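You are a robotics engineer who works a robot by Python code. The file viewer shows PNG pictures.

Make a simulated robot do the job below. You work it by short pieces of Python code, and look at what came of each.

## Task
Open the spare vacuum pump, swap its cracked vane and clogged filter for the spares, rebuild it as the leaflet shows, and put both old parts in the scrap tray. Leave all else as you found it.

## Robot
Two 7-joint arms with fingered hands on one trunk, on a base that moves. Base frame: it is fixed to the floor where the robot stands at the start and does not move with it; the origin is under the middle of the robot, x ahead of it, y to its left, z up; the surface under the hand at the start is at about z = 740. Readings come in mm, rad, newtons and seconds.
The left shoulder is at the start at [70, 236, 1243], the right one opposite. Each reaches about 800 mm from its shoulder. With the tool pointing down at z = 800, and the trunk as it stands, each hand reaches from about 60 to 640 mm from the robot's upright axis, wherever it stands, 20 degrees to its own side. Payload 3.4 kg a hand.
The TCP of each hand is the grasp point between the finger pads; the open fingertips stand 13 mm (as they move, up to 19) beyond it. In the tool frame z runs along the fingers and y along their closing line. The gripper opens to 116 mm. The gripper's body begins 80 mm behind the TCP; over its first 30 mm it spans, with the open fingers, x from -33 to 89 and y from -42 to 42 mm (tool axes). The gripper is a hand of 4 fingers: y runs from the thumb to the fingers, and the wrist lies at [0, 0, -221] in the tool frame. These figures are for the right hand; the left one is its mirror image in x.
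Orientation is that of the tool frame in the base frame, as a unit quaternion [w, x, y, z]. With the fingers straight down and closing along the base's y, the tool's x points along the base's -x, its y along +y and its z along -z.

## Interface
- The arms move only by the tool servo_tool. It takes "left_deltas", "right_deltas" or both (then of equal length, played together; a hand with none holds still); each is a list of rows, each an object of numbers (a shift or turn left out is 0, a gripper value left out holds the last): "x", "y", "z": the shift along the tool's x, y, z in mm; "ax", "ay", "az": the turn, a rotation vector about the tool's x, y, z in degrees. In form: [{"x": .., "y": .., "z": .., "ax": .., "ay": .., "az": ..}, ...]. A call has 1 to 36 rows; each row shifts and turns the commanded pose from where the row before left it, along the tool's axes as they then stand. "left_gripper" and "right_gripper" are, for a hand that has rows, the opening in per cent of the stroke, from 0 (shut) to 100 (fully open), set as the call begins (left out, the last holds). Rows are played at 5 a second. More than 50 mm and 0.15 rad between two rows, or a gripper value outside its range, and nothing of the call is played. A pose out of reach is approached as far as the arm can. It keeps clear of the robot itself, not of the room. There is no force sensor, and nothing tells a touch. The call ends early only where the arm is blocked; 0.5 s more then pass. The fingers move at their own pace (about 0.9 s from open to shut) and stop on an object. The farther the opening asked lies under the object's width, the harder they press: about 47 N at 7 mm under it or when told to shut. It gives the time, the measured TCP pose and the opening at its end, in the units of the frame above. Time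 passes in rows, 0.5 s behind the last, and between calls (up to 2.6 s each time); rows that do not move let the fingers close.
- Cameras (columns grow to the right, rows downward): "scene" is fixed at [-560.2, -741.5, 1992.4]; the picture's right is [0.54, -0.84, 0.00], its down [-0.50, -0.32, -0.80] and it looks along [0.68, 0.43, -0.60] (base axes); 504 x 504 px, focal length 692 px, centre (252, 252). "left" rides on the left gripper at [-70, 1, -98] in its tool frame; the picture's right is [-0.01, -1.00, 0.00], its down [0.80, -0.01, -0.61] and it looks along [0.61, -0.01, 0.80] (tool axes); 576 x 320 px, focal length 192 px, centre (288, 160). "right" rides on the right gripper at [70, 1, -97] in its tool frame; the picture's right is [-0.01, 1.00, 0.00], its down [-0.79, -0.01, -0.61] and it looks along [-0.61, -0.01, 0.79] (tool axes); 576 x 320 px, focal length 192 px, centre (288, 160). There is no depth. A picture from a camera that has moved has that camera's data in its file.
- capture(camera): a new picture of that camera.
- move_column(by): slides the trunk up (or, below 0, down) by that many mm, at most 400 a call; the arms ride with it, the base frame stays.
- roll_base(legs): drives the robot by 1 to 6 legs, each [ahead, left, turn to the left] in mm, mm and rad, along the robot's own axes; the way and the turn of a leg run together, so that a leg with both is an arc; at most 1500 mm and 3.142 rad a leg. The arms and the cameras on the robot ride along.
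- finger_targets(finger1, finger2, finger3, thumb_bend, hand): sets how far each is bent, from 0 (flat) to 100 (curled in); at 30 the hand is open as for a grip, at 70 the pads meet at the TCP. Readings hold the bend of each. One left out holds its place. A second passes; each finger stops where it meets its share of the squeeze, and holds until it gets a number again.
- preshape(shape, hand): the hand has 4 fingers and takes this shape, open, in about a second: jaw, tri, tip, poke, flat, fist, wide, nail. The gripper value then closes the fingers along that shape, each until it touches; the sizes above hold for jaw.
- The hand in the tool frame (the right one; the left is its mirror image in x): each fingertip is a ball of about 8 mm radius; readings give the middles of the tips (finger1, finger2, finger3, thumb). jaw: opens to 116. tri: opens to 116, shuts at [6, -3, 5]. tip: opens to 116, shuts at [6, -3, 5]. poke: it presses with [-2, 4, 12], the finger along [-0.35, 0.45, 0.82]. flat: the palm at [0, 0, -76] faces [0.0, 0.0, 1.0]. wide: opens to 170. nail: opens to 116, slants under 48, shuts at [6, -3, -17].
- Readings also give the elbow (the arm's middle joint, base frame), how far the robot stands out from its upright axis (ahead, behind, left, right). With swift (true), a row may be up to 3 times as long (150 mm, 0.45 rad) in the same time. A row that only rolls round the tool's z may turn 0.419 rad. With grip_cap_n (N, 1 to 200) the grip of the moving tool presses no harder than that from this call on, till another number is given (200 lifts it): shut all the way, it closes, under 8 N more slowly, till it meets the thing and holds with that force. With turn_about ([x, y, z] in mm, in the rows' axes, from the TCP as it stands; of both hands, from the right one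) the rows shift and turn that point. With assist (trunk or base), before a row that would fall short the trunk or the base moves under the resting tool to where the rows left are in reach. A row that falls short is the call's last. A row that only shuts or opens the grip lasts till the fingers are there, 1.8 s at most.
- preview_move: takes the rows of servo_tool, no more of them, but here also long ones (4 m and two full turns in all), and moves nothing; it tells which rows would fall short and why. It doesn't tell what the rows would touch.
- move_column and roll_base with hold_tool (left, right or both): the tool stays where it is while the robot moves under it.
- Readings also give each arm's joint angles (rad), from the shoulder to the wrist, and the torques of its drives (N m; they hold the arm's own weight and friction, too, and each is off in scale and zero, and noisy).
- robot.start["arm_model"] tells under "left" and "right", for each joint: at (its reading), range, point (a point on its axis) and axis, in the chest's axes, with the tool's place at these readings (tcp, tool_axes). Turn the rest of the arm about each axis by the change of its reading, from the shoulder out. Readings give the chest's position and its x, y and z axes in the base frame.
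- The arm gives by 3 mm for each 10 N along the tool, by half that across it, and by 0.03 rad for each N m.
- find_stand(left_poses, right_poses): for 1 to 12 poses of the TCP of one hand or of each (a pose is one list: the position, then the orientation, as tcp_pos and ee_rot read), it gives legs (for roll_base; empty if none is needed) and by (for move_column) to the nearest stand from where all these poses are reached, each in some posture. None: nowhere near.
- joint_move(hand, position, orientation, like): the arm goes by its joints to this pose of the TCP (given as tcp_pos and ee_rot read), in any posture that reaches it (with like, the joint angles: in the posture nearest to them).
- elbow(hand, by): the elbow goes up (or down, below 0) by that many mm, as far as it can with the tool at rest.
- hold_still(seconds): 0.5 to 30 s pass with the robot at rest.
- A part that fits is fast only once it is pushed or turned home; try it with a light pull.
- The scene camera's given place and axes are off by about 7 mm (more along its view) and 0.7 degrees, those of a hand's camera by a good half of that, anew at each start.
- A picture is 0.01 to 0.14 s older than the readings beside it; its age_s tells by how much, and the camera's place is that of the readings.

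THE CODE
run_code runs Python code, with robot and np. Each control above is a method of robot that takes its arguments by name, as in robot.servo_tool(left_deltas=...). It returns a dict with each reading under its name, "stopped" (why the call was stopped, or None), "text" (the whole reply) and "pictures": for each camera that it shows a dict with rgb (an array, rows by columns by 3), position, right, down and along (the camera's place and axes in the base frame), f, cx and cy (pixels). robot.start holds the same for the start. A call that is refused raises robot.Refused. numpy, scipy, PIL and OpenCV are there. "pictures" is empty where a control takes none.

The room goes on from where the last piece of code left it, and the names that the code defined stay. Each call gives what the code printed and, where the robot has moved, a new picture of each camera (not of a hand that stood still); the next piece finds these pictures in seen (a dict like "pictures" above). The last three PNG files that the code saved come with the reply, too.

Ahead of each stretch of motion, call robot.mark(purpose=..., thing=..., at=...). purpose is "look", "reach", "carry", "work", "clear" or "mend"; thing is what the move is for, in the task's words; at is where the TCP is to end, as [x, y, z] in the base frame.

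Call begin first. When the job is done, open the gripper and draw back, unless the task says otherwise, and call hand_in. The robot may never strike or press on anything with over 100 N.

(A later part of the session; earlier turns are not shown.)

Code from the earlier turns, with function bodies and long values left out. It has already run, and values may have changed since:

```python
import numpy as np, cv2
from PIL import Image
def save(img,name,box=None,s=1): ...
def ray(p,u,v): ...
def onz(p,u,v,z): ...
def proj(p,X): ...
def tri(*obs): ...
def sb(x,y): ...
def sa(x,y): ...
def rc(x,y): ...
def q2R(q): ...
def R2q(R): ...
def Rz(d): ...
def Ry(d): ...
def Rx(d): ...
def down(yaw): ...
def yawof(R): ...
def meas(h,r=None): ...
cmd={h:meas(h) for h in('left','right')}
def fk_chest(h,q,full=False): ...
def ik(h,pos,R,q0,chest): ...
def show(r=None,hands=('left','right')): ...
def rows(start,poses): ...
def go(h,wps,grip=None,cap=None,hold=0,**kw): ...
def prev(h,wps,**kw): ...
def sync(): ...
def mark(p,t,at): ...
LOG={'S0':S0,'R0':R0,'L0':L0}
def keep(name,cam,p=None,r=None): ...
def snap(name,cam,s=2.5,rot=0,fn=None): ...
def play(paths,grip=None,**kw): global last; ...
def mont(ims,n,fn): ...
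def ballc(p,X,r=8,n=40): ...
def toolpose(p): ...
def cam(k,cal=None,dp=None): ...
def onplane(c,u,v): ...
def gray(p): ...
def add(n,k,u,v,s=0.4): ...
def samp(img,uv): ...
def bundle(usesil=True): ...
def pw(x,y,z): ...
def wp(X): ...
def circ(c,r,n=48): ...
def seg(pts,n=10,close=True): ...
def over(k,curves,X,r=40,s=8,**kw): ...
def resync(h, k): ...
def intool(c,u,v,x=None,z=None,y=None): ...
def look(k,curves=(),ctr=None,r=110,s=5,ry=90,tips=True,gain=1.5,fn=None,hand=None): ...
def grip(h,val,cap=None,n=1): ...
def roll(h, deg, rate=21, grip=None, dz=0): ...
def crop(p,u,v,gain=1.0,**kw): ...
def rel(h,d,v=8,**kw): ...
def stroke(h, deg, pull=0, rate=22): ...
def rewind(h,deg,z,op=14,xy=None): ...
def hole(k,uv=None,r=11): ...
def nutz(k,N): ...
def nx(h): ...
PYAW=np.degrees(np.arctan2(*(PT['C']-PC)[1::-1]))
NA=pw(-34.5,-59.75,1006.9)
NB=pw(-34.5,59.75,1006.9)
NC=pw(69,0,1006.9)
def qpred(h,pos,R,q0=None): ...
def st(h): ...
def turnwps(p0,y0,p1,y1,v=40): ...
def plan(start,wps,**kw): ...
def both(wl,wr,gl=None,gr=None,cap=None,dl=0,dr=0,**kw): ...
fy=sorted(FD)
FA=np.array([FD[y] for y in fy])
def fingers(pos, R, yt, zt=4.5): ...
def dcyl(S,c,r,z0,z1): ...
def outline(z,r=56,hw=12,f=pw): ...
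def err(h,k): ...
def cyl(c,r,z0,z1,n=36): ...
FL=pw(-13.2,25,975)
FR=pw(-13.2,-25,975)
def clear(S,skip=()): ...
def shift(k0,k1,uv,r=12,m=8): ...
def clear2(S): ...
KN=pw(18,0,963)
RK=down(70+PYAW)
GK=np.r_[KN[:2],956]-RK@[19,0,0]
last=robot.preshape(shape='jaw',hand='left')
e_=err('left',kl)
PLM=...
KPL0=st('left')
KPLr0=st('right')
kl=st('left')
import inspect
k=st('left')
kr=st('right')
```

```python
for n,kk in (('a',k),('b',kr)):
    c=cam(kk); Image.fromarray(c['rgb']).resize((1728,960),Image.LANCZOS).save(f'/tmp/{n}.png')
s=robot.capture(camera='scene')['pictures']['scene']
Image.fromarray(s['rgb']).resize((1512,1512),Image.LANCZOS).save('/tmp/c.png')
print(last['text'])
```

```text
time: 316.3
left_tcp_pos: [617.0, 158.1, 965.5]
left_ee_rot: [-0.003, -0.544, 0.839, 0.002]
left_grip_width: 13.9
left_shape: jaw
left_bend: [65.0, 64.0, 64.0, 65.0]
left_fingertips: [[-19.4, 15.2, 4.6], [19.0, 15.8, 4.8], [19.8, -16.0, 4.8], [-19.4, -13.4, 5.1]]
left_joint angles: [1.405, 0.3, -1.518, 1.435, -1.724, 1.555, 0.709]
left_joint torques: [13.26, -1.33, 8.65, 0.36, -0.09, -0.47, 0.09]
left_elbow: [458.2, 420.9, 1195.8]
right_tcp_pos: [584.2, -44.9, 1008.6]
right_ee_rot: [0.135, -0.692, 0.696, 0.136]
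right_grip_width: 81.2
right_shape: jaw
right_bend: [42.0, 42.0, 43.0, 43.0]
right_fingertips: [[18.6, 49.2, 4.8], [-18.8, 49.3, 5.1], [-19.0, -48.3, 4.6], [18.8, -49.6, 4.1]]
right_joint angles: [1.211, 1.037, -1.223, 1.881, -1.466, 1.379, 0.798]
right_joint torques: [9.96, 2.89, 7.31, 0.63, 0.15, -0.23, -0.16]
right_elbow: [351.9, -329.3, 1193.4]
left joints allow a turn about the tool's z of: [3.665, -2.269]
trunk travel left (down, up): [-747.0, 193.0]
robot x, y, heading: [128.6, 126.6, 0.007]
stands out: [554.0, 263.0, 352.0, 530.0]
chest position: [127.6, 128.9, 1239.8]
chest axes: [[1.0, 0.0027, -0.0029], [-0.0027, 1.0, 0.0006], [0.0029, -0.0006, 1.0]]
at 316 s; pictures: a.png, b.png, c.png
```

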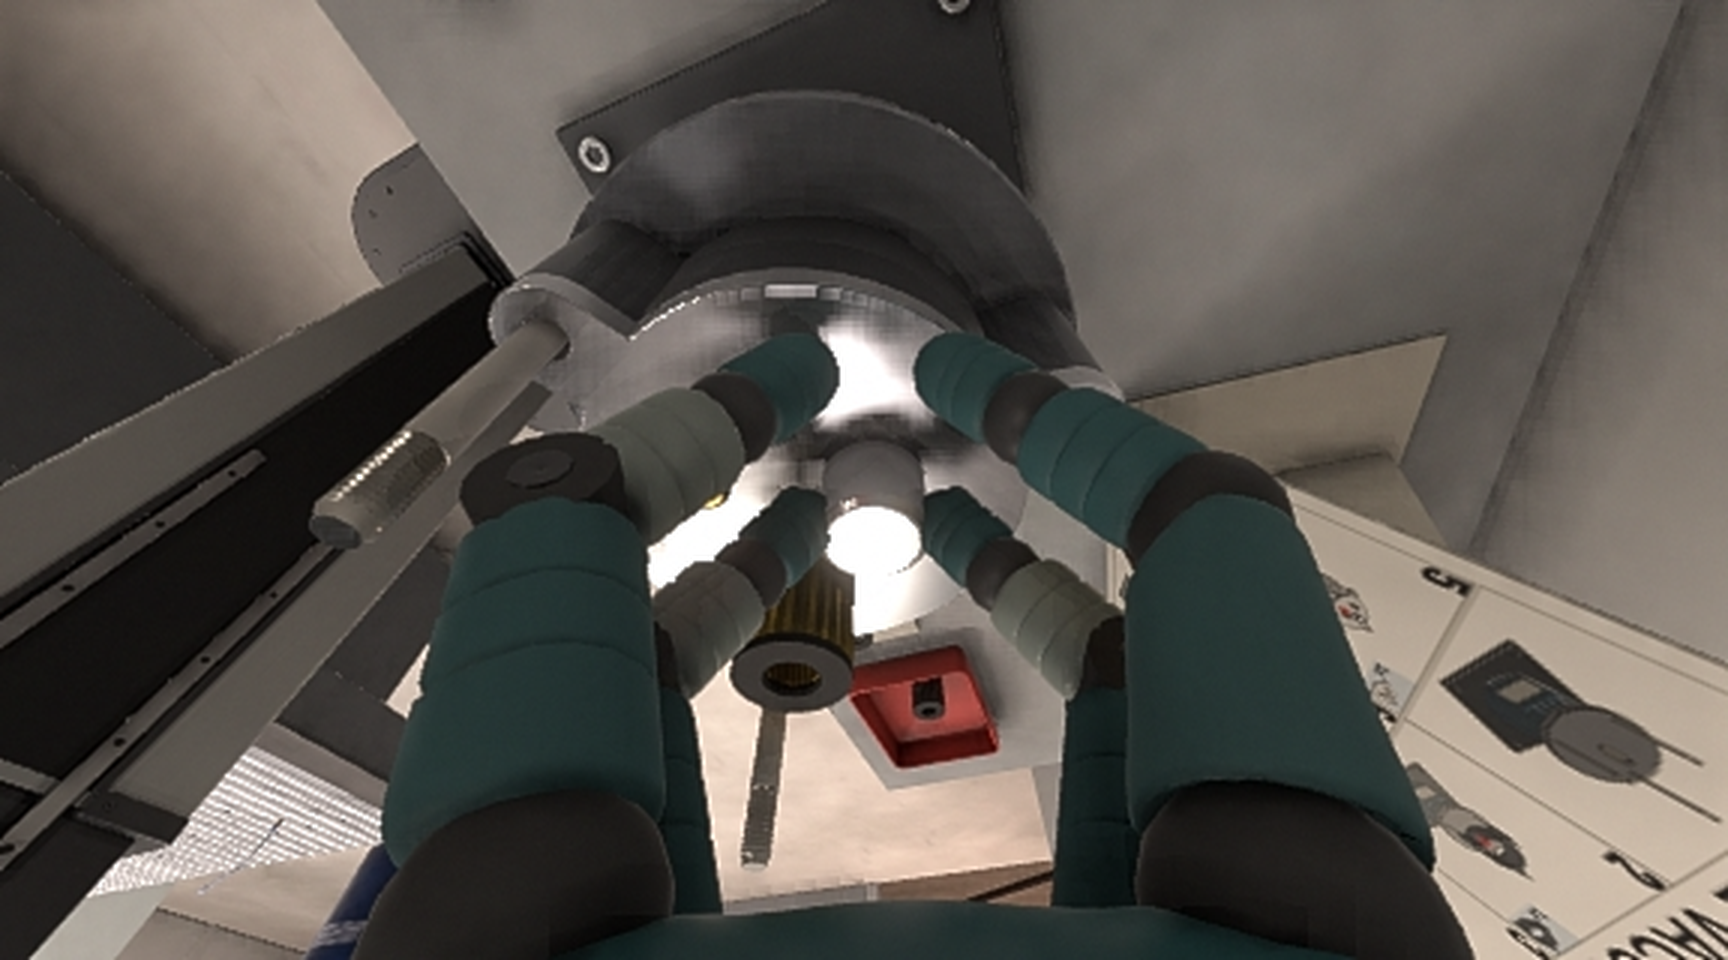

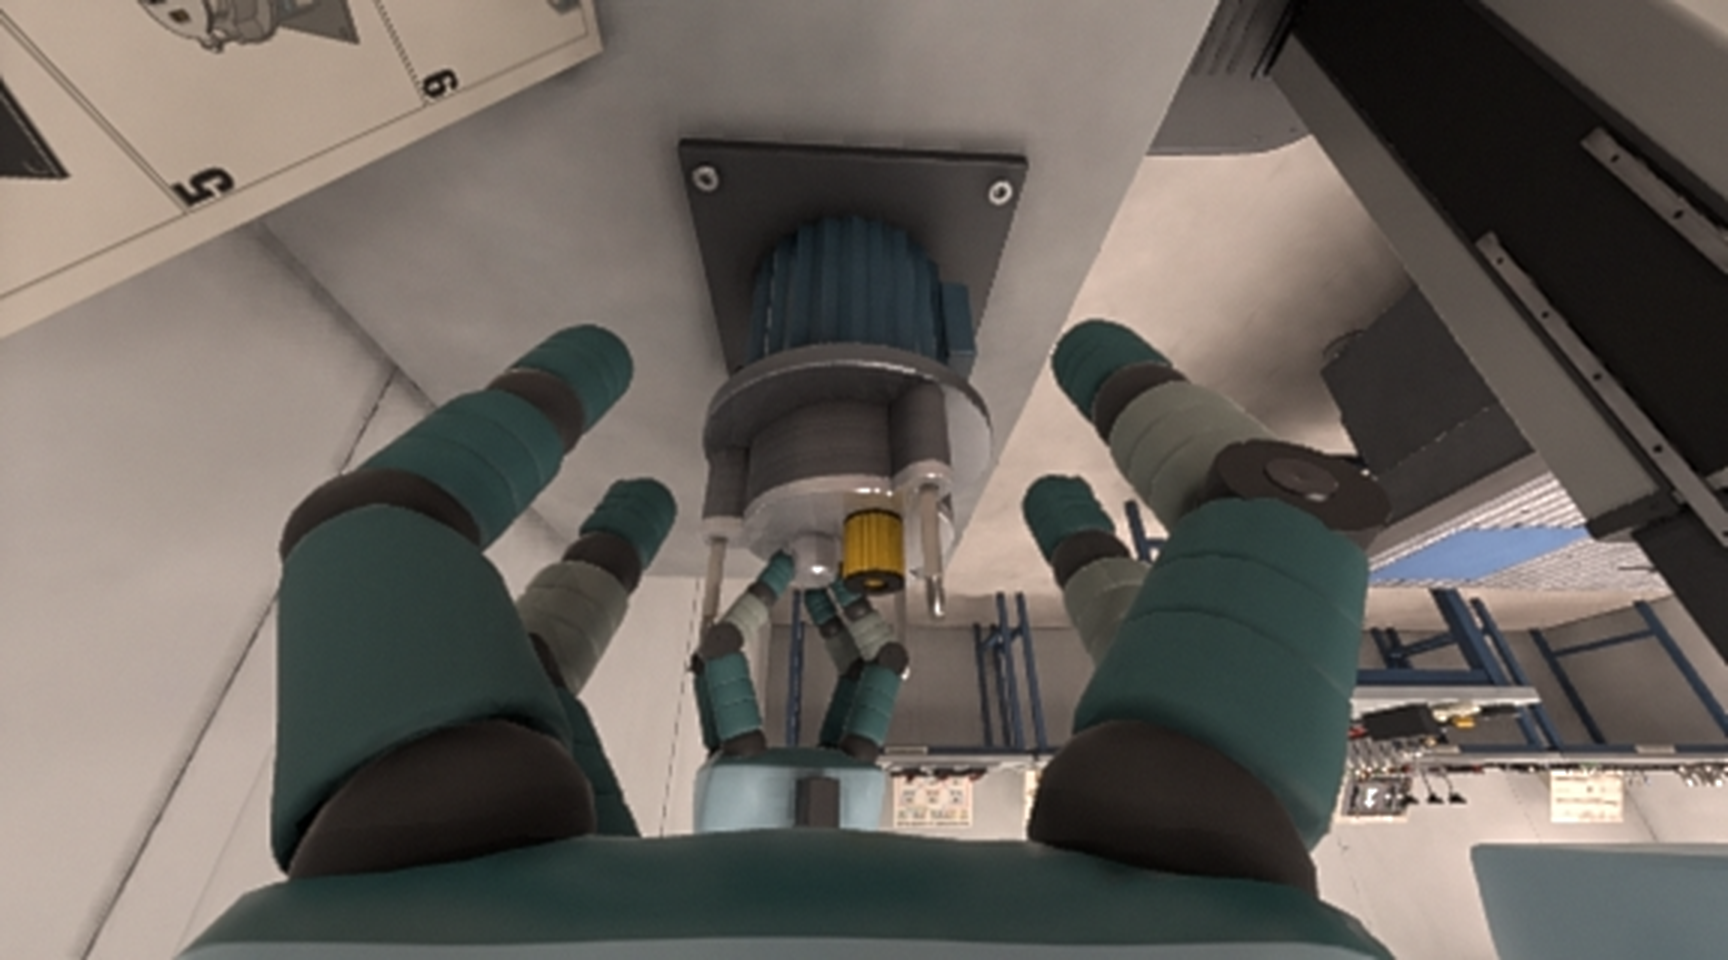

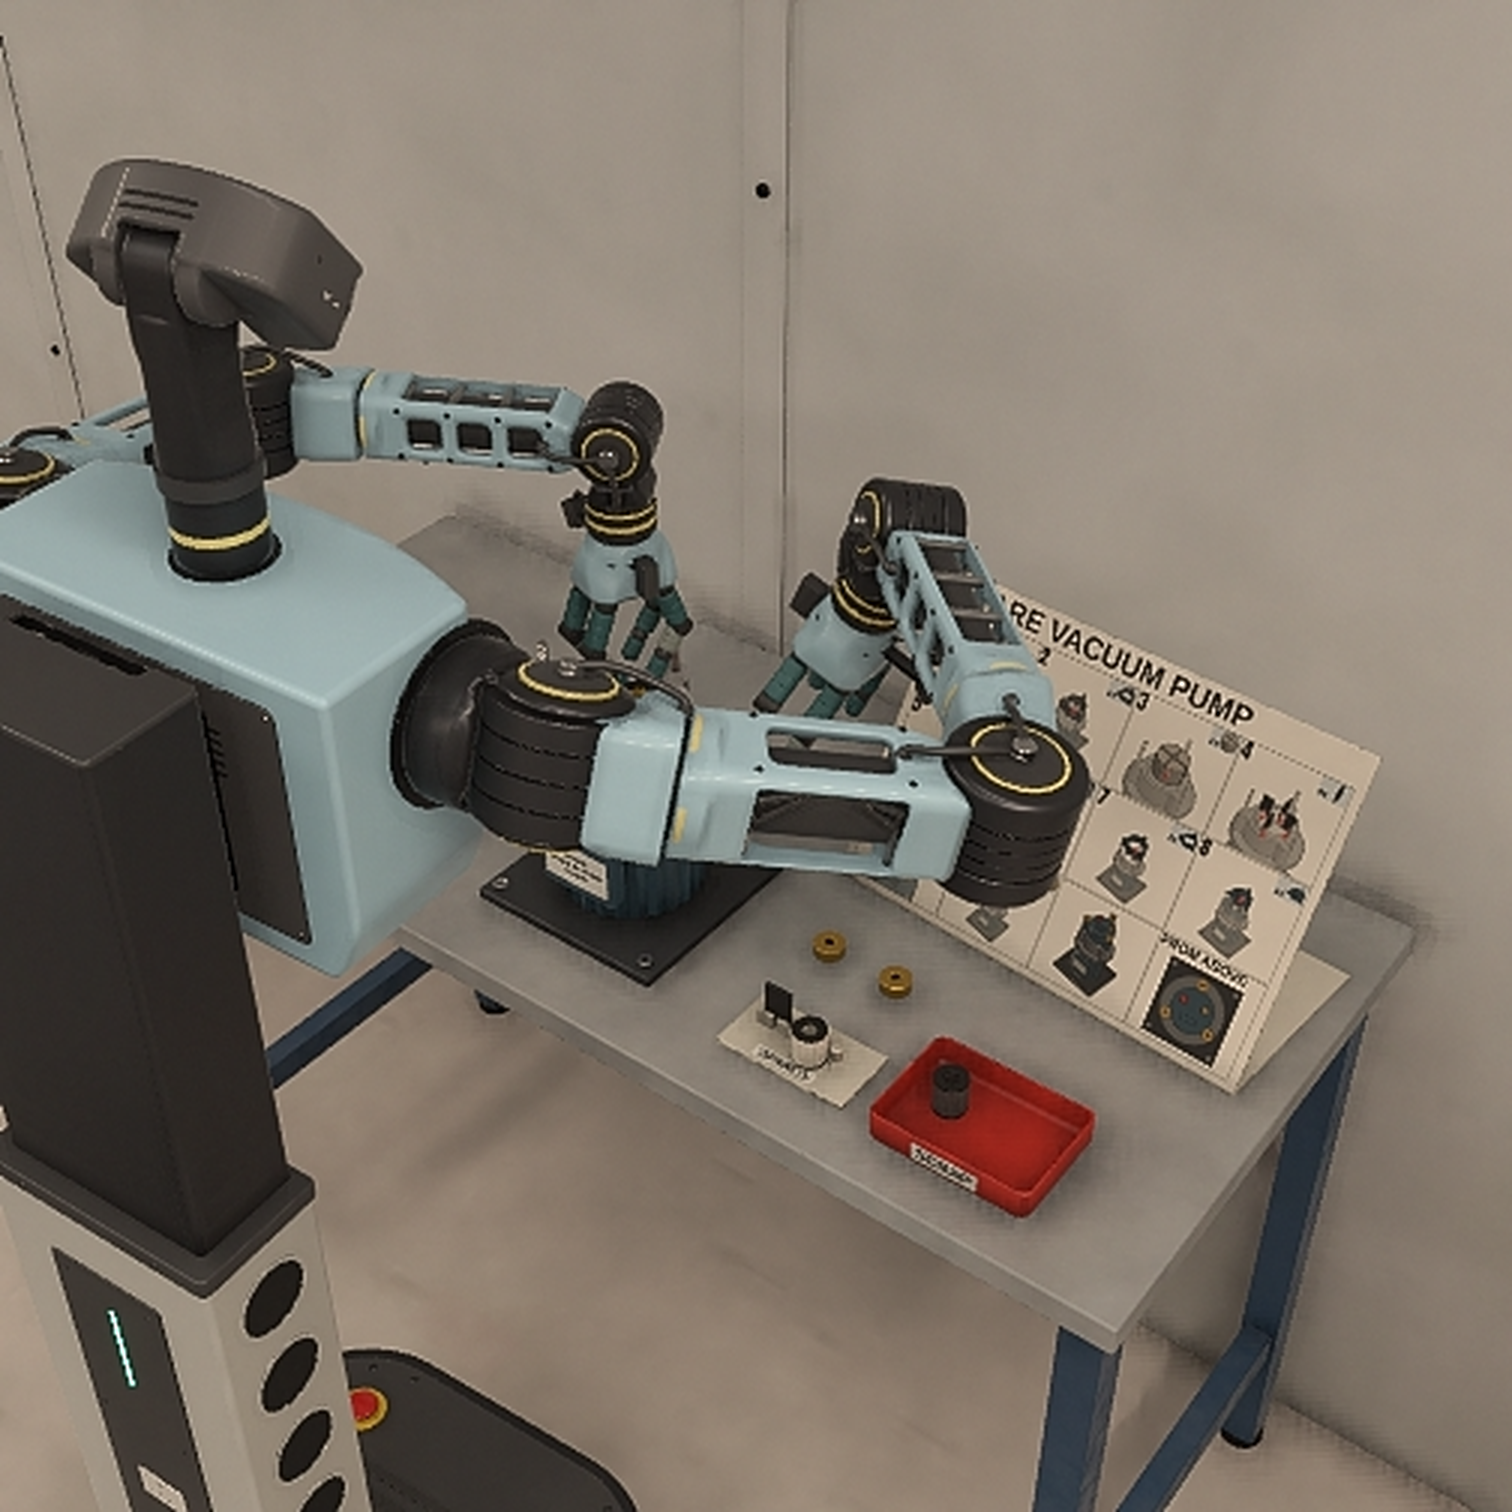

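```python
print(KN,FL,FR)
kn=np.array([KN[0],KN[1],955.])
cv=[circ(np.array([KN[0],KN[1],z]),13) for z in (943,963)]
i1=look(k,cv,ctr=kn,r=45,ry=40,s=10,gain=1.0); i2=look(k,(),ctr=kn,r=45,ry=40,s=10,gain=1.0,tips=False)
i3=look(kr,cv,ctr=kn,r=45,ry=40,s=10,hand=k,gain=1.2); i4=look(kr,(),ctr=kn,r=45,ry=40,s=10,tips=False,gain=1.2)
mont([i1,i2,i3,i4],2,'/tmp/a.png')
c=cam(k)
for t in c['tips']: print(c['tcp']+c['R']@t, (c['tcp']+c['R']@t)[:2]-KN[:2])
```

```text
[608.33 139.49 963.  ] [578.99 166.66 975.  ] [575.42 116.78 975.  ]
[609.94 181.58 960.31] [ 1.62 42.09]
[593.72 146.77 960.21] [-14.61   7.28]
[622.42 133.06 960.02] [14.09 -6.43]
[636.05 169.9  959.64] [27.72 30.41]
at 316 s; pictures: a.png
```

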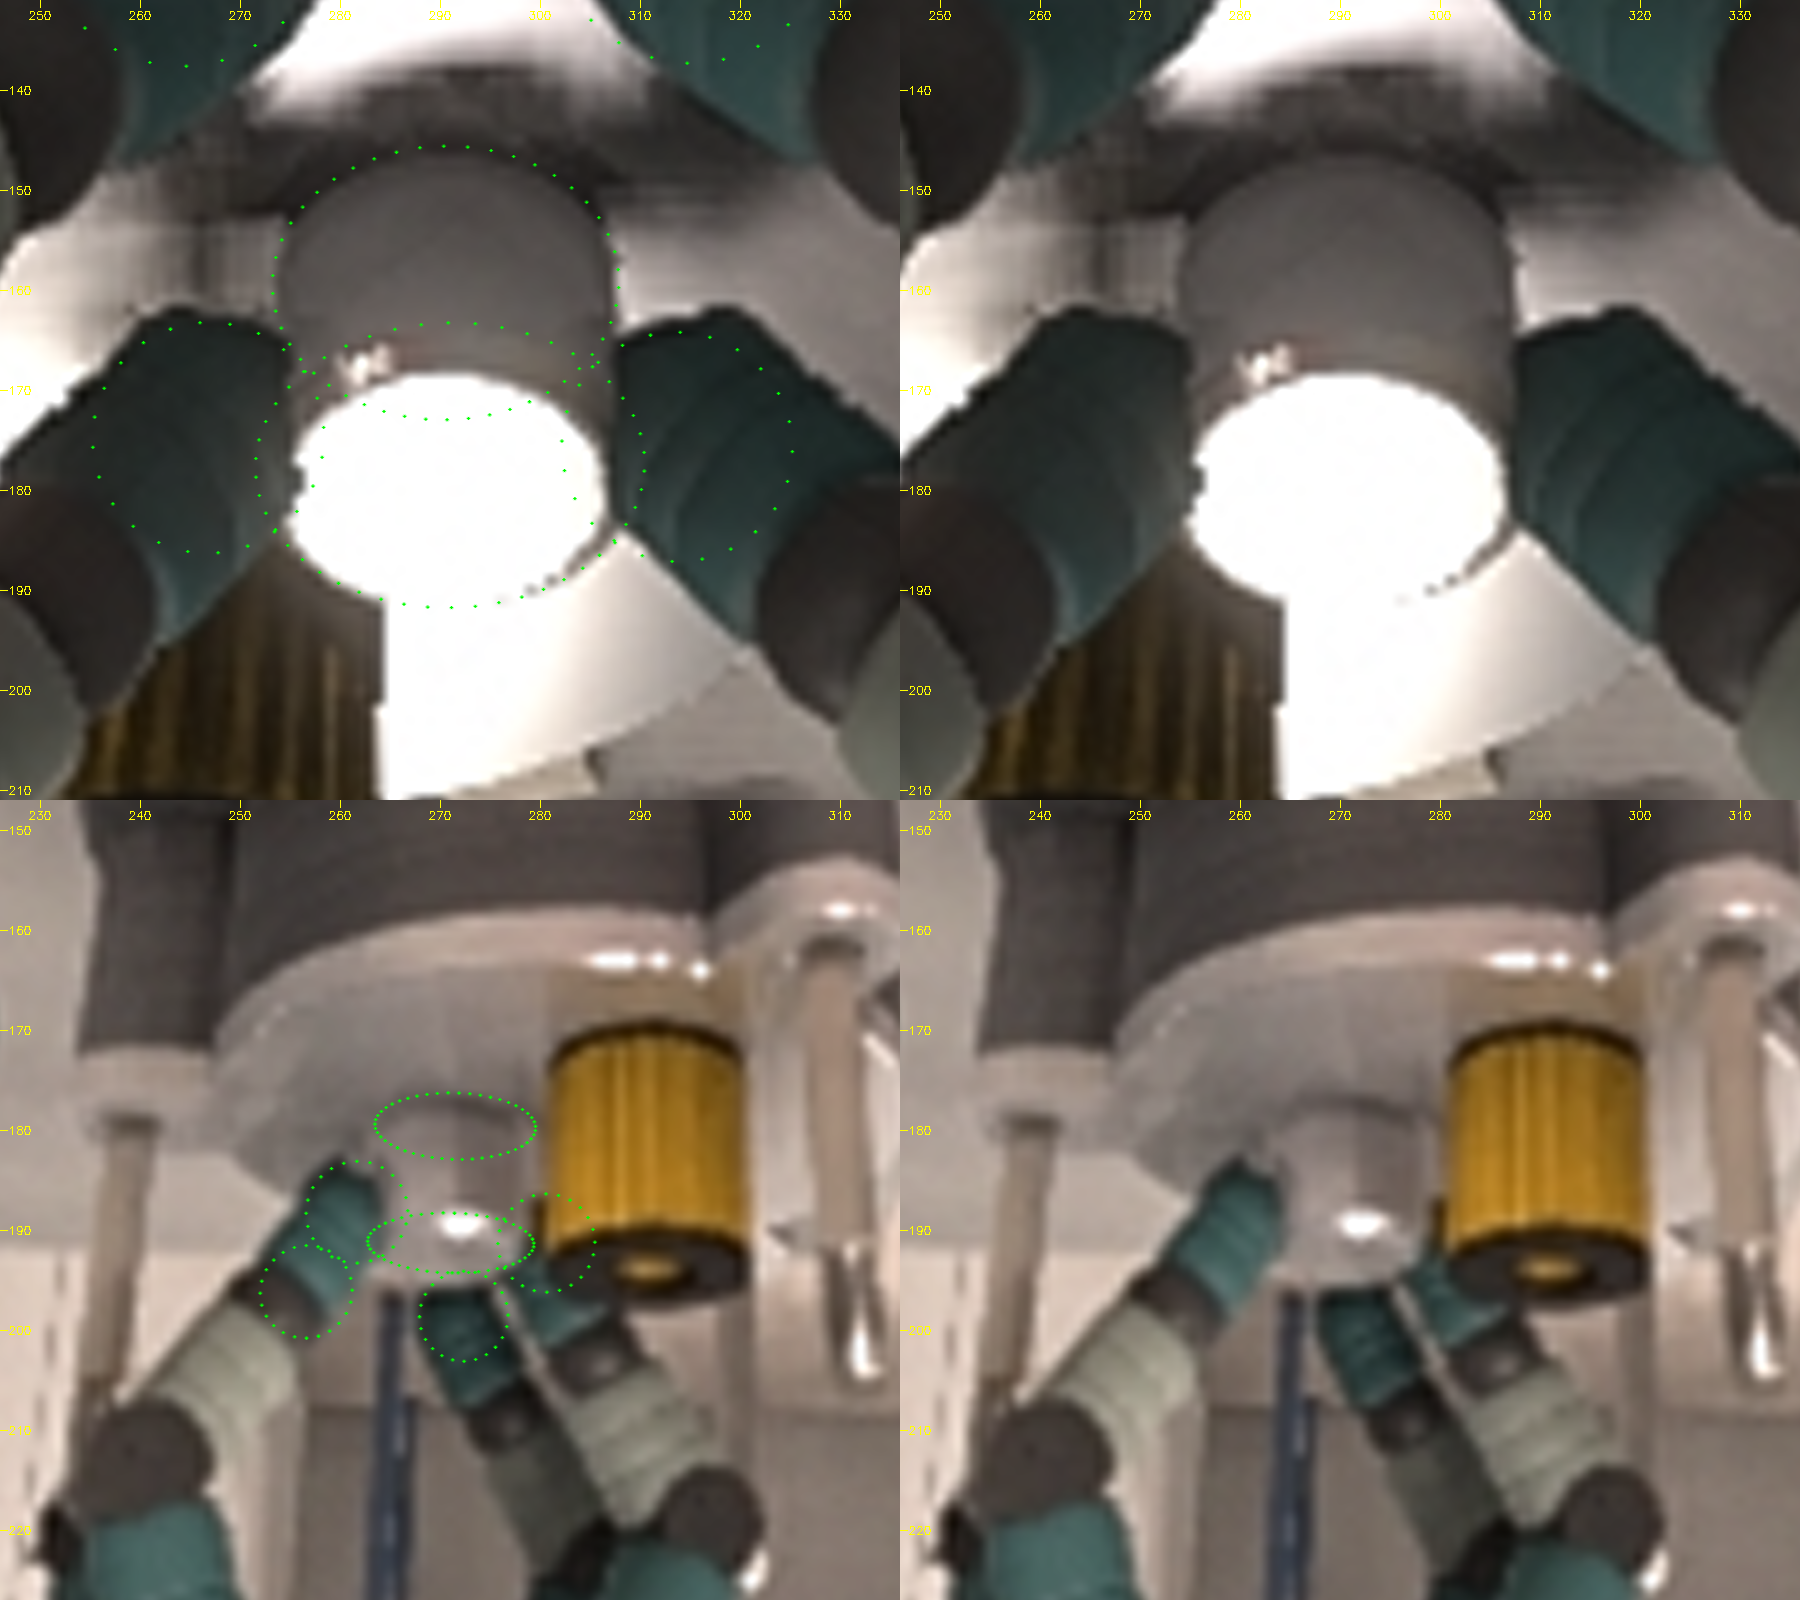

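```python
ks=[q for q in LOG if q[0]=='L'][-16:]
print(LOG[ks[-1]].keys())
for q in ks:
    c=cam(q); print(q,c['tcp'].round(1),np.array(c['tips']).round(1).tolist())
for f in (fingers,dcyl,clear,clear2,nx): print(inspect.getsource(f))
print(PLM)
```

```text
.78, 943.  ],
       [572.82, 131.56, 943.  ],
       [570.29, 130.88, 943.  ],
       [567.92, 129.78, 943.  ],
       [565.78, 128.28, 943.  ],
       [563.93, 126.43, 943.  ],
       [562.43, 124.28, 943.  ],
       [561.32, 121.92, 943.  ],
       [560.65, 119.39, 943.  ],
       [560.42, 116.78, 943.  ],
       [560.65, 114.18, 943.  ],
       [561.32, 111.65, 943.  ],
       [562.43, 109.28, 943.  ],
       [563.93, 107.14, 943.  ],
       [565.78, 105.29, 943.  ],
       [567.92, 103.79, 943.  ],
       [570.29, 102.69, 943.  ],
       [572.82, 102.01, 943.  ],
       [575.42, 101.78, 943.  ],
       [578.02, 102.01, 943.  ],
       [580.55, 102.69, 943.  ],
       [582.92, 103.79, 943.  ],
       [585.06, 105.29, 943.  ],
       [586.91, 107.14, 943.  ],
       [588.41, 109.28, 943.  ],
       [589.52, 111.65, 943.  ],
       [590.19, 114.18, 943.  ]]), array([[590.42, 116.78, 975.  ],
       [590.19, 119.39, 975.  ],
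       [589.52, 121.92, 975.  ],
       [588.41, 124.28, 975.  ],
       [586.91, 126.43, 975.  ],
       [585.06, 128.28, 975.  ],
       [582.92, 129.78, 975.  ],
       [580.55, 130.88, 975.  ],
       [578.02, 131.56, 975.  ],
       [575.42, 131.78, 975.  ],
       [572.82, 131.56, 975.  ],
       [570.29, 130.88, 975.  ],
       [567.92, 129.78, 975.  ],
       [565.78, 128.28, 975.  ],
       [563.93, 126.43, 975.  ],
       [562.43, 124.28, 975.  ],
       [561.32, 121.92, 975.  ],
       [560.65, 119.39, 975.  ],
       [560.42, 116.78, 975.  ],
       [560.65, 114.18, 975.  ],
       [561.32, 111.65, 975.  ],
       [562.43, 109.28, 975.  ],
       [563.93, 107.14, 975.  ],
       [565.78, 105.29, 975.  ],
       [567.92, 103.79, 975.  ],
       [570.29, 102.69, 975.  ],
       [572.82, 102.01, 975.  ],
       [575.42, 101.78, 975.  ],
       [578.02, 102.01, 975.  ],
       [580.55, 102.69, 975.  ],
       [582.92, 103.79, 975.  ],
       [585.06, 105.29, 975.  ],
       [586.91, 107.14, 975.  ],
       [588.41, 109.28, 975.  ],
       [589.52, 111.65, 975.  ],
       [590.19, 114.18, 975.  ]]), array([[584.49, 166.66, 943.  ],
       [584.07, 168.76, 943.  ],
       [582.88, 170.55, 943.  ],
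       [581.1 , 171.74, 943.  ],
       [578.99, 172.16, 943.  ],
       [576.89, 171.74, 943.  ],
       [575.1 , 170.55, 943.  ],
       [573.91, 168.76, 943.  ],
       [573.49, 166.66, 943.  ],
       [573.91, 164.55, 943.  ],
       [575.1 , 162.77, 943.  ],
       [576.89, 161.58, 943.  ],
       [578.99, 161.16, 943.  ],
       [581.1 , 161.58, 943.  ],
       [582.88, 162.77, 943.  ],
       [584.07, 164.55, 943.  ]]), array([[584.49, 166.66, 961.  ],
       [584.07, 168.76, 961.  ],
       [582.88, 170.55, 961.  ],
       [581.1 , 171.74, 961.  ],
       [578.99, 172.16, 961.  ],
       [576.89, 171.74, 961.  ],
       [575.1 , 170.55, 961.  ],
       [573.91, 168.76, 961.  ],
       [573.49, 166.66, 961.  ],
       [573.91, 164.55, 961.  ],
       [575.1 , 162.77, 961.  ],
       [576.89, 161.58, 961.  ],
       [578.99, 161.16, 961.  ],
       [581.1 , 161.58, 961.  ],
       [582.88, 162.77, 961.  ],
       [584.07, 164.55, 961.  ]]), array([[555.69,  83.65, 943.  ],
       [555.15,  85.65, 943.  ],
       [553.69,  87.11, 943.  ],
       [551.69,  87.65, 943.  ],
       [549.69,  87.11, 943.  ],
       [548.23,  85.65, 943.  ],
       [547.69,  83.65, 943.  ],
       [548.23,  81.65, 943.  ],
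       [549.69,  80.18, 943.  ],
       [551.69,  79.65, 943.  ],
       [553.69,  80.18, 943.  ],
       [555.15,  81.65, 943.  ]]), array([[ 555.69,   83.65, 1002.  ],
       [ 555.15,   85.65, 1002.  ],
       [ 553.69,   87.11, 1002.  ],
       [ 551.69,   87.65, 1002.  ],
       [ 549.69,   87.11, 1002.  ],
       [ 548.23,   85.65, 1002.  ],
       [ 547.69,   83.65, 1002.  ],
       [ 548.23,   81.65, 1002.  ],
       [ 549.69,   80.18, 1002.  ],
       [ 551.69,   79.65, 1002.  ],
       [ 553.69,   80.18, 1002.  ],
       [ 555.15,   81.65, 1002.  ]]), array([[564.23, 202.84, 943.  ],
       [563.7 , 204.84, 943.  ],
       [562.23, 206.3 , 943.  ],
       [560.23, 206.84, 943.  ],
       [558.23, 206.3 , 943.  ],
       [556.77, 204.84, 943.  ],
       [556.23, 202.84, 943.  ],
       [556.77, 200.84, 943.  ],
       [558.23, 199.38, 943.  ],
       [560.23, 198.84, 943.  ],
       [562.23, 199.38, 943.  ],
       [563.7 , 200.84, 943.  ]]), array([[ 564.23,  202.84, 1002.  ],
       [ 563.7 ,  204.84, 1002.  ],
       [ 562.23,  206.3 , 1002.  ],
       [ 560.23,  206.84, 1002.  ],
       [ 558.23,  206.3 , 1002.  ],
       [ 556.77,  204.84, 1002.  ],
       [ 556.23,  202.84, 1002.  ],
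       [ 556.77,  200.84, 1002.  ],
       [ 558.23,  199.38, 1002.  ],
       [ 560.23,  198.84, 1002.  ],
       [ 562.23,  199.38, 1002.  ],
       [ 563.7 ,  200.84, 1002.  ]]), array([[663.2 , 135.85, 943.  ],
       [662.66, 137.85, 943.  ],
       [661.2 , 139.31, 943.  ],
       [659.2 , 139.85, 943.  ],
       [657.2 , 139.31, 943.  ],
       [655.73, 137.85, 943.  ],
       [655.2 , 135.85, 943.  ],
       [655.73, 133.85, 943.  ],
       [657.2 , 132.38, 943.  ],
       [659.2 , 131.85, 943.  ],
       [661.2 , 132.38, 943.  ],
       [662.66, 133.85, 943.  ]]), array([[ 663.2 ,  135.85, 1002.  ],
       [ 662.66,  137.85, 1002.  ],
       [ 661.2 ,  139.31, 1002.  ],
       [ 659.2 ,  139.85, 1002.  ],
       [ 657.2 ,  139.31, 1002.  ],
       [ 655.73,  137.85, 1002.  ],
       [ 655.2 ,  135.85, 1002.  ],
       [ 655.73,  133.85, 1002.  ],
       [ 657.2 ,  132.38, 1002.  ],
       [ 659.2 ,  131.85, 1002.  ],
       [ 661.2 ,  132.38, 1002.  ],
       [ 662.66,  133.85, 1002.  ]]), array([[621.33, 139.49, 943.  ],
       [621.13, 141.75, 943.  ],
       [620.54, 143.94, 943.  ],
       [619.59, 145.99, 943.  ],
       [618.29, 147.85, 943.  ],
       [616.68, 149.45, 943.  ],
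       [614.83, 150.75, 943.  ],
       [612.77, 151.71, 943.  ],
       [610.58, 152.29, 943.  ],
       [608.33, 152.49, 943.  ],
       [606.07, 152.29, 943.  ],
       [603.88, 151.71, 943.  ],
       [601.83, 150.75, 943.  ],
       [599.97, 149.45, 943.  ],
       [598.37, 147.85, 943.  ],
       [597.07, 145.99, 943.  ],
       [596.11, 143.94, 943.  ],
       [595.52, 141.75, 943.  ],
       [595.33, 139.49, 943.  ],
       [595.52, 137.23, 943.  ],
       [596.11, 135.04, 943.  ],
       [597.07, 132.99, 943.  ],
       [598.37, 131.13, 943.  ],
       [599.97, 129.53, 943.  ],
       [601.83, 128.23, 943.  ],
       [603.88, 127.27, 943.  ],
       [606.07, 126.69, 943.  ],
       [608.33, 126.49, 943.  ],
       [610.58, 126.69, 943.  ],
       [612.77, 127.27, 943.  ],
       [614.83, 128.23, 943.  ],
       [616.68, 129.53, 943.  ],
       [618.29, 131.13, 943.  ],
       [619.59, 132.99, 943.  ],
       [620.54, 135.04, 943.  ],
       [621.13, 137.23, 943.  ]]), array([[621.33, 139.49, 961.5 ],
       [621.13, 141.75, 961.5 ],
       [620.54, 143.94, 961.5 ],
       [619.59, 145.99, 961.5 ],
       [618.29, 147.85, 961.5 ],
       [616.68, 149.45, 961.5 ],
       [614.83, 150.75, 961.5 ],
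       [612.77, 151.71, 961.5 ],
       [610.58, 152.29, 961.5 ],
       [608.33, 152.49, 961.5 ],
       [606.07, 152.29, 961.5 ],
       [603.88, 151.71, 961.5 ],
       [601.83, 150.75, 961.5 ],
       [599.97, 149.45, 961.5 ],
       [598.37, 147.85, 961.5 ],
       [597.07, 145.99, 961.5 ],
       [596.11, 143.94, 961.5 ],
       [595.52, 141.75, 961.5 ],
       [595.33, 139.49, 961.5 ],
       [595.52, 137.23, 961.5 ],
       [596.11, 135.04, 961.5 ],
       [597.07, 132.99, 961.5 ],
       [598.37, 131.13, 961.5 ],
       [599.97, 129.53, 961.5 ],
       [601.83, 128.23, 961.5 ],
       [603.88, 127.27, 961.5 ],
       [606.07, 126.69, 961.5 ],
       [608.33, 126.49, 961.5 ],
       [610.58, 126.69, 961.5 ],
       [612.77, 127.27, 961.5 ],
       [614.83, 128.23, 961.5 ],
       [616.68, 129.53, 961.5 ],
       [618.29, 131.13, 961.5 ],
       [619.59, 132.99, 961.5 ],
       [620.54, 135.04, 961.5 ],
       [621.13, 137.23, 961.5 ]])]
at 316 s; pictures: none, as the robot has not moved
```

```python
ks=[q for q in LOG if q[0]=='L'][-16:]
print(LOG[ks[-1]].keys())
for q in ks:
    c=cam(q); print(q,c['tcp'].round(1),np.array(c['tips']).round(1).tolist())
```

```text
dict_keys(['position', 'right', 'down', 'along', 'f', 'cx', 'cy', 'age_s', 'rgb', 'tcp', 'R', 'hand', 'tips', '_tp'])
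L116 [590.9 141.7 945.2] [[-19.3, 66.3, 4.2], [18.6, 65.6, 5.1], [19.0, -65.6, 5.2], [-18.4, -66.3, 5.3]]
L117 [590.7 141.7 945.2] [[-19.1, 59.7, 4.4], [18.4, 61.2, 5.3], [19.0, -60.1, 4.3], [-18.8, -59.5, 5.7]]
L119 [589.9 140.6 946.8] [[-18.7, 64.1, 5.2], [18.4, 66.1, 5.2], [19.1, -65.4, 4.6], [-19.3, -65.4, 5.4]]
L120 [590.9 141.6 947. ] [[-18.7, 64.1, 5.2], [18.4, 66.1, 5.2], [19.1, -65.4, 4.6], [-19.3, -65.4, 5.4]]
L121 [590.8 141.8 947.4] [[-19.5, 58.8, 5.4], [19.1, 59.1, 5.0], [18.9, -59.1, 4.8], [-18.5, -57.7, 5.6]]
L122 [591.  141.7 947.4] [[-19.5, 58.8, 5.4], [18.0, 58.1, 6.0], [20.4, -58.1, 5.0], [-19.0, -57.1, 4.9]]
L124 [591.9 141.4 951.7] [[-18.7, 56.5, 4.7], [18.7, 57.1, 5.9], [18.4, -55.7, 5.4], [-19.0, -55.0, 5.0]]
L126 [590.9 141.8 963.7] [[-18.7, 56.5, 4.7], [18.7, 57.1, 5.9], [18.4, -55.7, 5.4], [-19.0, -55.0, 5.0]]
L128 [590.8 141.7 964.8] [[-18.7, 56.5, 4.7], [18.7, 57.1, 5.9], [18.4, -55.7, 5.4], [-19.0, -55.0, 5.0]]
L129 [ 590.1  140.9 1028. ] [[-19.4, 56.5, 5.6], [19.2, 55.8, 5.2], [18.9, -55.9, 5.2], [-19.1, -55.8, 4.8]]
L131 [616.6 156.6 979.4] [[-19.3, 24.4, 5.6], [19.3, 24.1, 3.1], [19.0, -24.2, 5.2], [-19.0, -23.6, 5.1]]
L133 [617.  157.3 956.7] [[-19.3, 24.4, 5.6], [19.3, 24.1, 3.1], [19.8, -22.3, 4.6], [-19.0, -23.6, 5.1]]
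L134 [615.8 156.4 956.2] [[-18.7, 4.4, -1.8], [19.2, 19.2, 3.9], [20.0, -16.5, 3.8], [-19.2, -6.8, 0.1]]
L135 [615.5 156.3 957.5] [[-18.4, 12.4, 3.8], [18.9, 16.1, 5.2], [19.8, -16.0, 4.8], [-18.1, -13.8, 3.6]]
L137 [615.9 157.7 964.9] [[-19.4, 15.2, 4.6], [19.0, 15.8, 4.8], [19.8, -16.0, 4.8], [-19.4, -13.4, 5.1]]
L139 [615.9 157.7 964.9] [[-19.4, 15.2, 4.6], [19.0, 15.8, 4.8], [19.8, -16.0, 4.8], [-19.4, -13.4, 5.1]]
at 316 s; pictures: none, as the robot has not moved
```

```python
print(cmd['left'][0])
mark('mend','end plate',[616.3,156.6,956])
go('left',[(np.array([616.3,156.6,955.6]),RK)],grip=26,cap=40,v=4,hold=1)
k1=st('left')
last=robot.finger_targets(finger2=70,finger3=70,hand='left')
k2=st('left'); print(last['left_bend'],last['stopped'])
```

```text
[616.43 156.66 963.35]
L141 tcp [616.13 157.2  957.57] err [-0.17  0.6   1.97] tau [13.19 -0.6   8.52  0.7  -0.13 -0.11  0.04] w 31.1 tips [[-19.5, 23.1, 4.8], [19.0, 22.5, 4.0], [18.3, -23.1, 3.2], [-19.1, -23.0, 5.6]]
L142 tcp [615.27 157.09 961.71] err [-1.03  0.49  6.11] tau [10.   -0.61  4.89  0.38  0.11 -0.04 -0.01] w 31.3 tips [[-19.5, 23.1, 4.8], [19.5, 18.1, 9.1], [18.6, -18.7, 8.9], [-19.1, -23.0, 5.6]]
[60.0, 62.0, 61.0, 59.0] None
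at 318 s; pictures: scene, left
```

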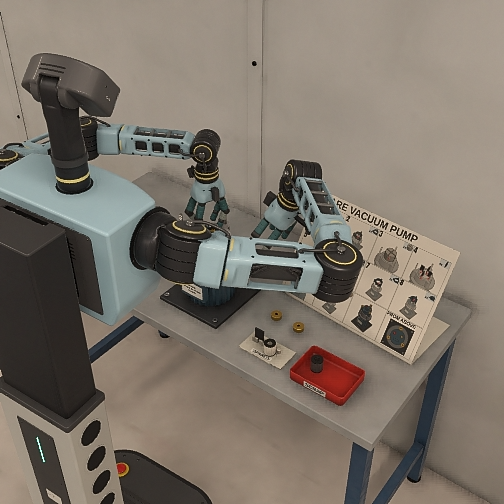

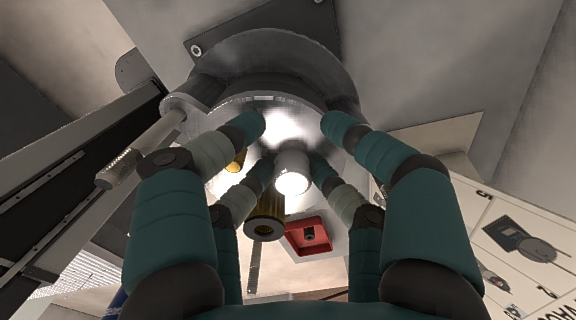

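```python
mark('carry','end plate',[616.3,156.6,972])
go('left',[(np.array([616.3,156.4,971.0]),RK)],v=3.5,hold=1)
k3=st('left'); kr3=st('right'); print(last['left_bend'])
kn=np.array([KN[0],KN[1],950.])
i1=look(k3,(),ctr=kn,r=110,ry=90,s=4,gain=1.0,tips=False)
i3=look(kr3,(),ctr=kn,r=55,ry=45,s=8,tips=False,gain=1.2)
mont([i1,i3],2,'/tmp/a.png')
```

```text
L143 tcp [616.38 157.47 970.98] err [ 0.08  1.07 -0.02] tau [15.29 -1.61 10.87  0.56  0.26 -0.29  0.05] w 31.3 tips [[-19.5, 23.1, 4.8], [18.7, 15.2, 7.2], [19.1, -15.1, 9.7], [-19.1, -23.0, 5.6]]
R144 tcp [ 583.42  -46.18 1008.14] err [-0.58 -0.78 -0.46] tau [10.04  2.45  7.17  0.6   0.14 -0.27 -0.16] w 81.2 tips [[18.6, 49.2, 4.8], [-18.8, 49.3, 5.1], [-19.0, -48.3, 4.6], [18.8, -49.6, 4.1]]
[60.0, 64.0, 63.0, 59.0]
at 319 s; pictures: scene, left, a.png
```

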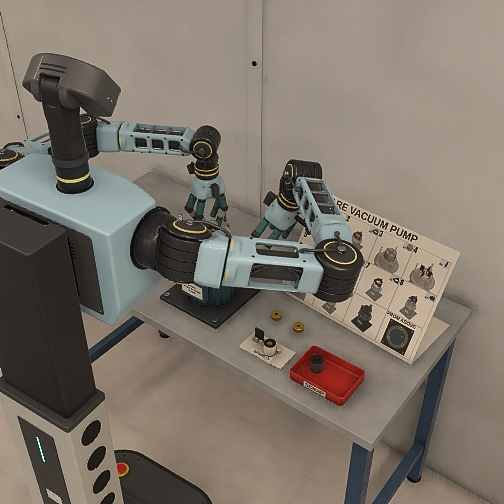

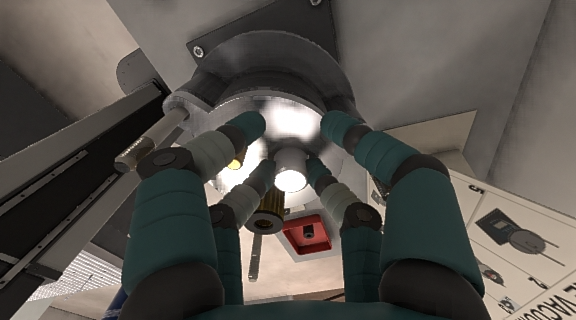

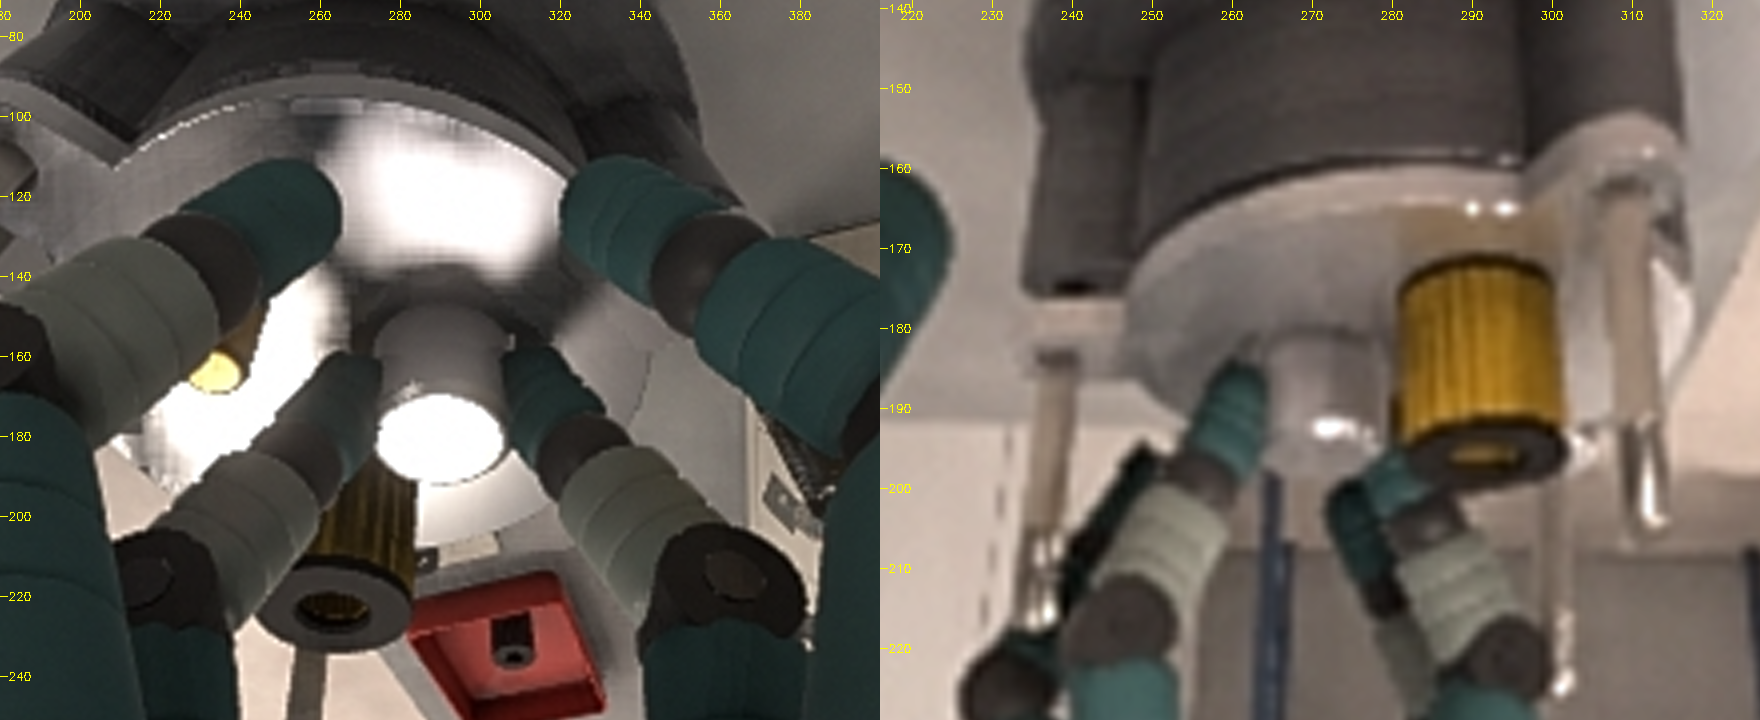

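```python
for q in [q for q in LOG if q[0]=='L' and q[1:].isdigit() and 58<=int(q[1:])<=115]:
    c=cam(q); print(q,c['tcp'].round(1),np.array(c['tips']).round(1).tolist())
print(robot.start['arm_model']['left'])
print(last['left_joint angles'])
print(fy,FA)
```

```text
L59 [ 565.9  144.4 1038.6] [[-20.0, 16.3, 3.4], [19.1, 17.0, 4.4], [18.9, -16.5, 4.9], [-18.4, -17.5, 4.3]]
L60 [ 567.3  144.  1007.4] [[-20.0, 16.3, 3.4], [19.1, 17.0, 4.4], [18.9, -16.5, 4.9], [-18.4, -17.5, 4.3]]
L62 [ 568.1  144.5 1006.1] [[-19.4, 8.7, 3.3], [19.0, 9.2, 3.3], [19.3, -7.8, 3.1], [-18.8, -8.6, 1.9]]
L64 [ 567.6  144.  1016.1] [[-19.4, 8.7, 3.3], [19.0, 9.2, 3.3], [19.3, -7.8, 3.1], [-18.8, -8.6, 1.9]]
L66 [ 567.6  168.6 1068.7] [[-19.4, 8.7, 3.3], [19.0, 9.2, 3.3], [19.3, -7.8, 3.1], [-18.8, -8.6, 1.9]]
L68 [558.7 622.2 767. ] [[-19.4, 8.7, 3.3], [19.0, 9.2, 3.3], [19.3, -7.8, 3.1], [-18.8, -8.6, 1.9]]
L69 [556.3 621.3 766.2] [[-19.2, 13.4, 3.3], [18.2, 12.1, 3.2], [18.3, -13.1, 3.7], [-18.6, -11.8, 2.0]]
L70 [555.1 624.7 811.6] [[-18.5, 17.3, 5.1], [19.2, 15.5, 4.5], [19.8, -17.6, 3.0], [-19.1, -16.1, 4.3]]
L71 [ 601.5  137.9 1045.5] [[-18.8, 94.0, -13.2], [18.7, 93.5, -13.3], [18.9, -93.9, -12.8], [-19.5, -93.8, -14.1]]
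L73 [597.8 141.5 980.6] [[-18.9, 73.1, 0.7], [18.3, 73.4, 0.5], [19.2, -73.0, 0.6], [-18.7, -74.1, 0.1]]
L75 [601.9 140.9 978. ] [[-19.5, 58.1, 4.8], [19.2, 49.8, 6.0], [18.6, -47.6, 5.2], [-19.9, -57.3, 4.7]]
L77 [601.7 140.6 984.1] [[-19.5, 58.1, 4.8], [19.3, 48.4, 6.1], [18.6, -47.6, 5.2], [-20.0, -56.8, 3.9]]
L79 [601.8 140.8 984.8] [[-18.9, 58.6, 4.1], [19.3, 48.4, 6.1], [18.6, -47.6, 5.2], [-20.0, -56.8, 3.9]]
L81 [ 603.7  141.3 1006.9] [[-18.9, 58.6, 4.1], [19.3, 48.4, 6.1], [18.6, -47.6, 5.2], [-20.0, -56.8, 3.9]]
L83 [ 604.5  139.8 1055.2] [[-18.9, 58.6, 4.1], [19.3, 48.4, 6.1], [18.6, -47.6, 5.2], [-20.0, -56.8, 3.9]]
L85 [598.7 427.3 775.1] [[-18.9, 58.6, 4.1], [19.3, 48.4, 6.1], [18.6, -47.6, 5.2], [-20.3, -57.8, 4.0]]
L87 [598.6 427.  775.1] [[-18.9, 74.2, -0.4], [19.1, 72.7, 1.3], [18.9, -72.6, 1.2], [-18.8, -73.9, -0.5]]
L88 [ 598.7  330.6 1018.9] [[-18.9, 74.2, -0.4], [19.1, 72.7, 1.3], [18.9, -72.6, 1.2], [-18.8, -73.9, -0.5]]
L91 [ 599.2  331.7 1018.7] [[-18.9, 74.2, -0.4], [19.1, 72.7, 1.3], [18.9, -72.6, 1.2], [-18.8, -73.9, -0.5]]
L95 [ 599.2  331.4 1018.8] [[-18.9, 74.2, -0.4], [19.1, 72.7, 1.3], [18.9, -72.6, 1.2], [-18.8, -73.9, -0.5]]
L97 [ 599.2  331.8 1018.7] [[-18.9, 74.2, -0.4], [19.1, 72.7, 1.3], [18.9, -72.6, 1.2], [-18.8, -73.9, -0.5]]
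L99 [ 590.3  140.8 1030.7] [[-18.9, 74.2, -0.4], [19.1, 72.7, 1.3], [18.9, -72.6, 1.2], [-18.8, -73.9, -0.5]]
L104 [ 591.   140.4 1029.4] [[-18.9, 74.2, -0.4], [19.1, 72.7, 1.3], [18.9, -72.6, 1.2], [-18.8, -73.9, -0.5]]
L105 [588.9 141.2 962.4] [[-18.9, 74.2, -0.4], [19.1, 72.7, 1.3], [18.9, -72.6, 1.2], [-18.8, -73.9, -0.5]]
L107 [590.  141.2 944.2] [[-18.9, 74.2, -0.4], [19.1, 72.7, 1.3], [18.9, -72.6, 1.2], [-18.8, -73.9, -0.5]]
L109 [589.9 140.9 944.5] [[-18.7, 58.0, 5.0], [18.4, 59.0, 5.4], [18.7, -57.1, 5.0], [-18.3, -57.2, 4.4]]
L111 [591.  140.2 946.3] [[-18.5, 56.3, 5.5], [18.6, 55.7, 4.7], [18.8, -56.4, 6.3], [-18.9, -56.0, 5.7]]
L113 [591.2 140.3 946. ] [[-19.1, 60.6, 5.7], [19.6, 59.3, 5.0], [19.0, -57.8, 5.2], [-20.8, -60.6, 4.3]]
L114 [590.9 140.7 951.5] [[-19.0, 59.1, 4.6], [19.6, 59.3, 5.0], [19.0, -57.8, 5.2], [-20.8, -60.6, 4.3]]
{'at': [1.31196, 1.31598, -0.88087, 1.8401, -1.51547, 2.00922, -1.05715], 'range': [[-1.15192, 2.96706], [-0.40143, 2.56563], [-2.56563, 2.56563], [0.03491, 2.51327], [-2.86234, 2.86234], [-2.00713, 2.00713], [-3.00197, 3.00197]], 'point': [[66.3, 167.7, 0.5], [66.3, 234.6, 0.6], [86.4, 314.0, -4.6], [158.4, 493.7, -4.3], [248.2, 475.7, 38.8], [410.5, 383.8, 127.1], [410.8, 383.9, 72.1]], 'axis': [[0.0, -1.0, -0.0012], [0.253, -0.0011, 0.9675], [-0.2438, -0.9678, 0.0626], [0.4008, -0.1594, -0.9022], [-0.7864, 0.4453, -0.428], [0.4914, 0.8709, 0.0032], [-0.0049, -0.0009, 1.0]], 'slides': [False, False, False, False, False, False, False], 'tcp': [411.6, 384.0, -94.3], 'tool_axes': [[-1.0, 0.0001, -0.0049], [0.0001, 1.0, 0.0009], [0.0049, 0.0009, -1.0]]}
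[1.415, 0.304, -1.513, 1.45, -1.724, 1.562, 0.721]
[np.float64(8.719402052863561), np.float64(16.48807455401162), np.float64(26.87607971622932), np.float64(65.15172882834435)] [[[  8.72   4.14]
  [ 18.52 -12.37]
  [ 35.57 -37.07]]

 [[ 16.49   4.59]
  [ 26.55 -12.53]
  [ 41.6  -38.5 ]]

 [[ 26.88   4.98]
  [ 34.55 -12.7 ]
  [ 46.13 -41.11]]

 [[ 65.15   3.39]
  [ 60.36 -14.2 ]
  [ 51.76 -44.16]]]
at 319 s; pictures: none, as the robot has not moved
```

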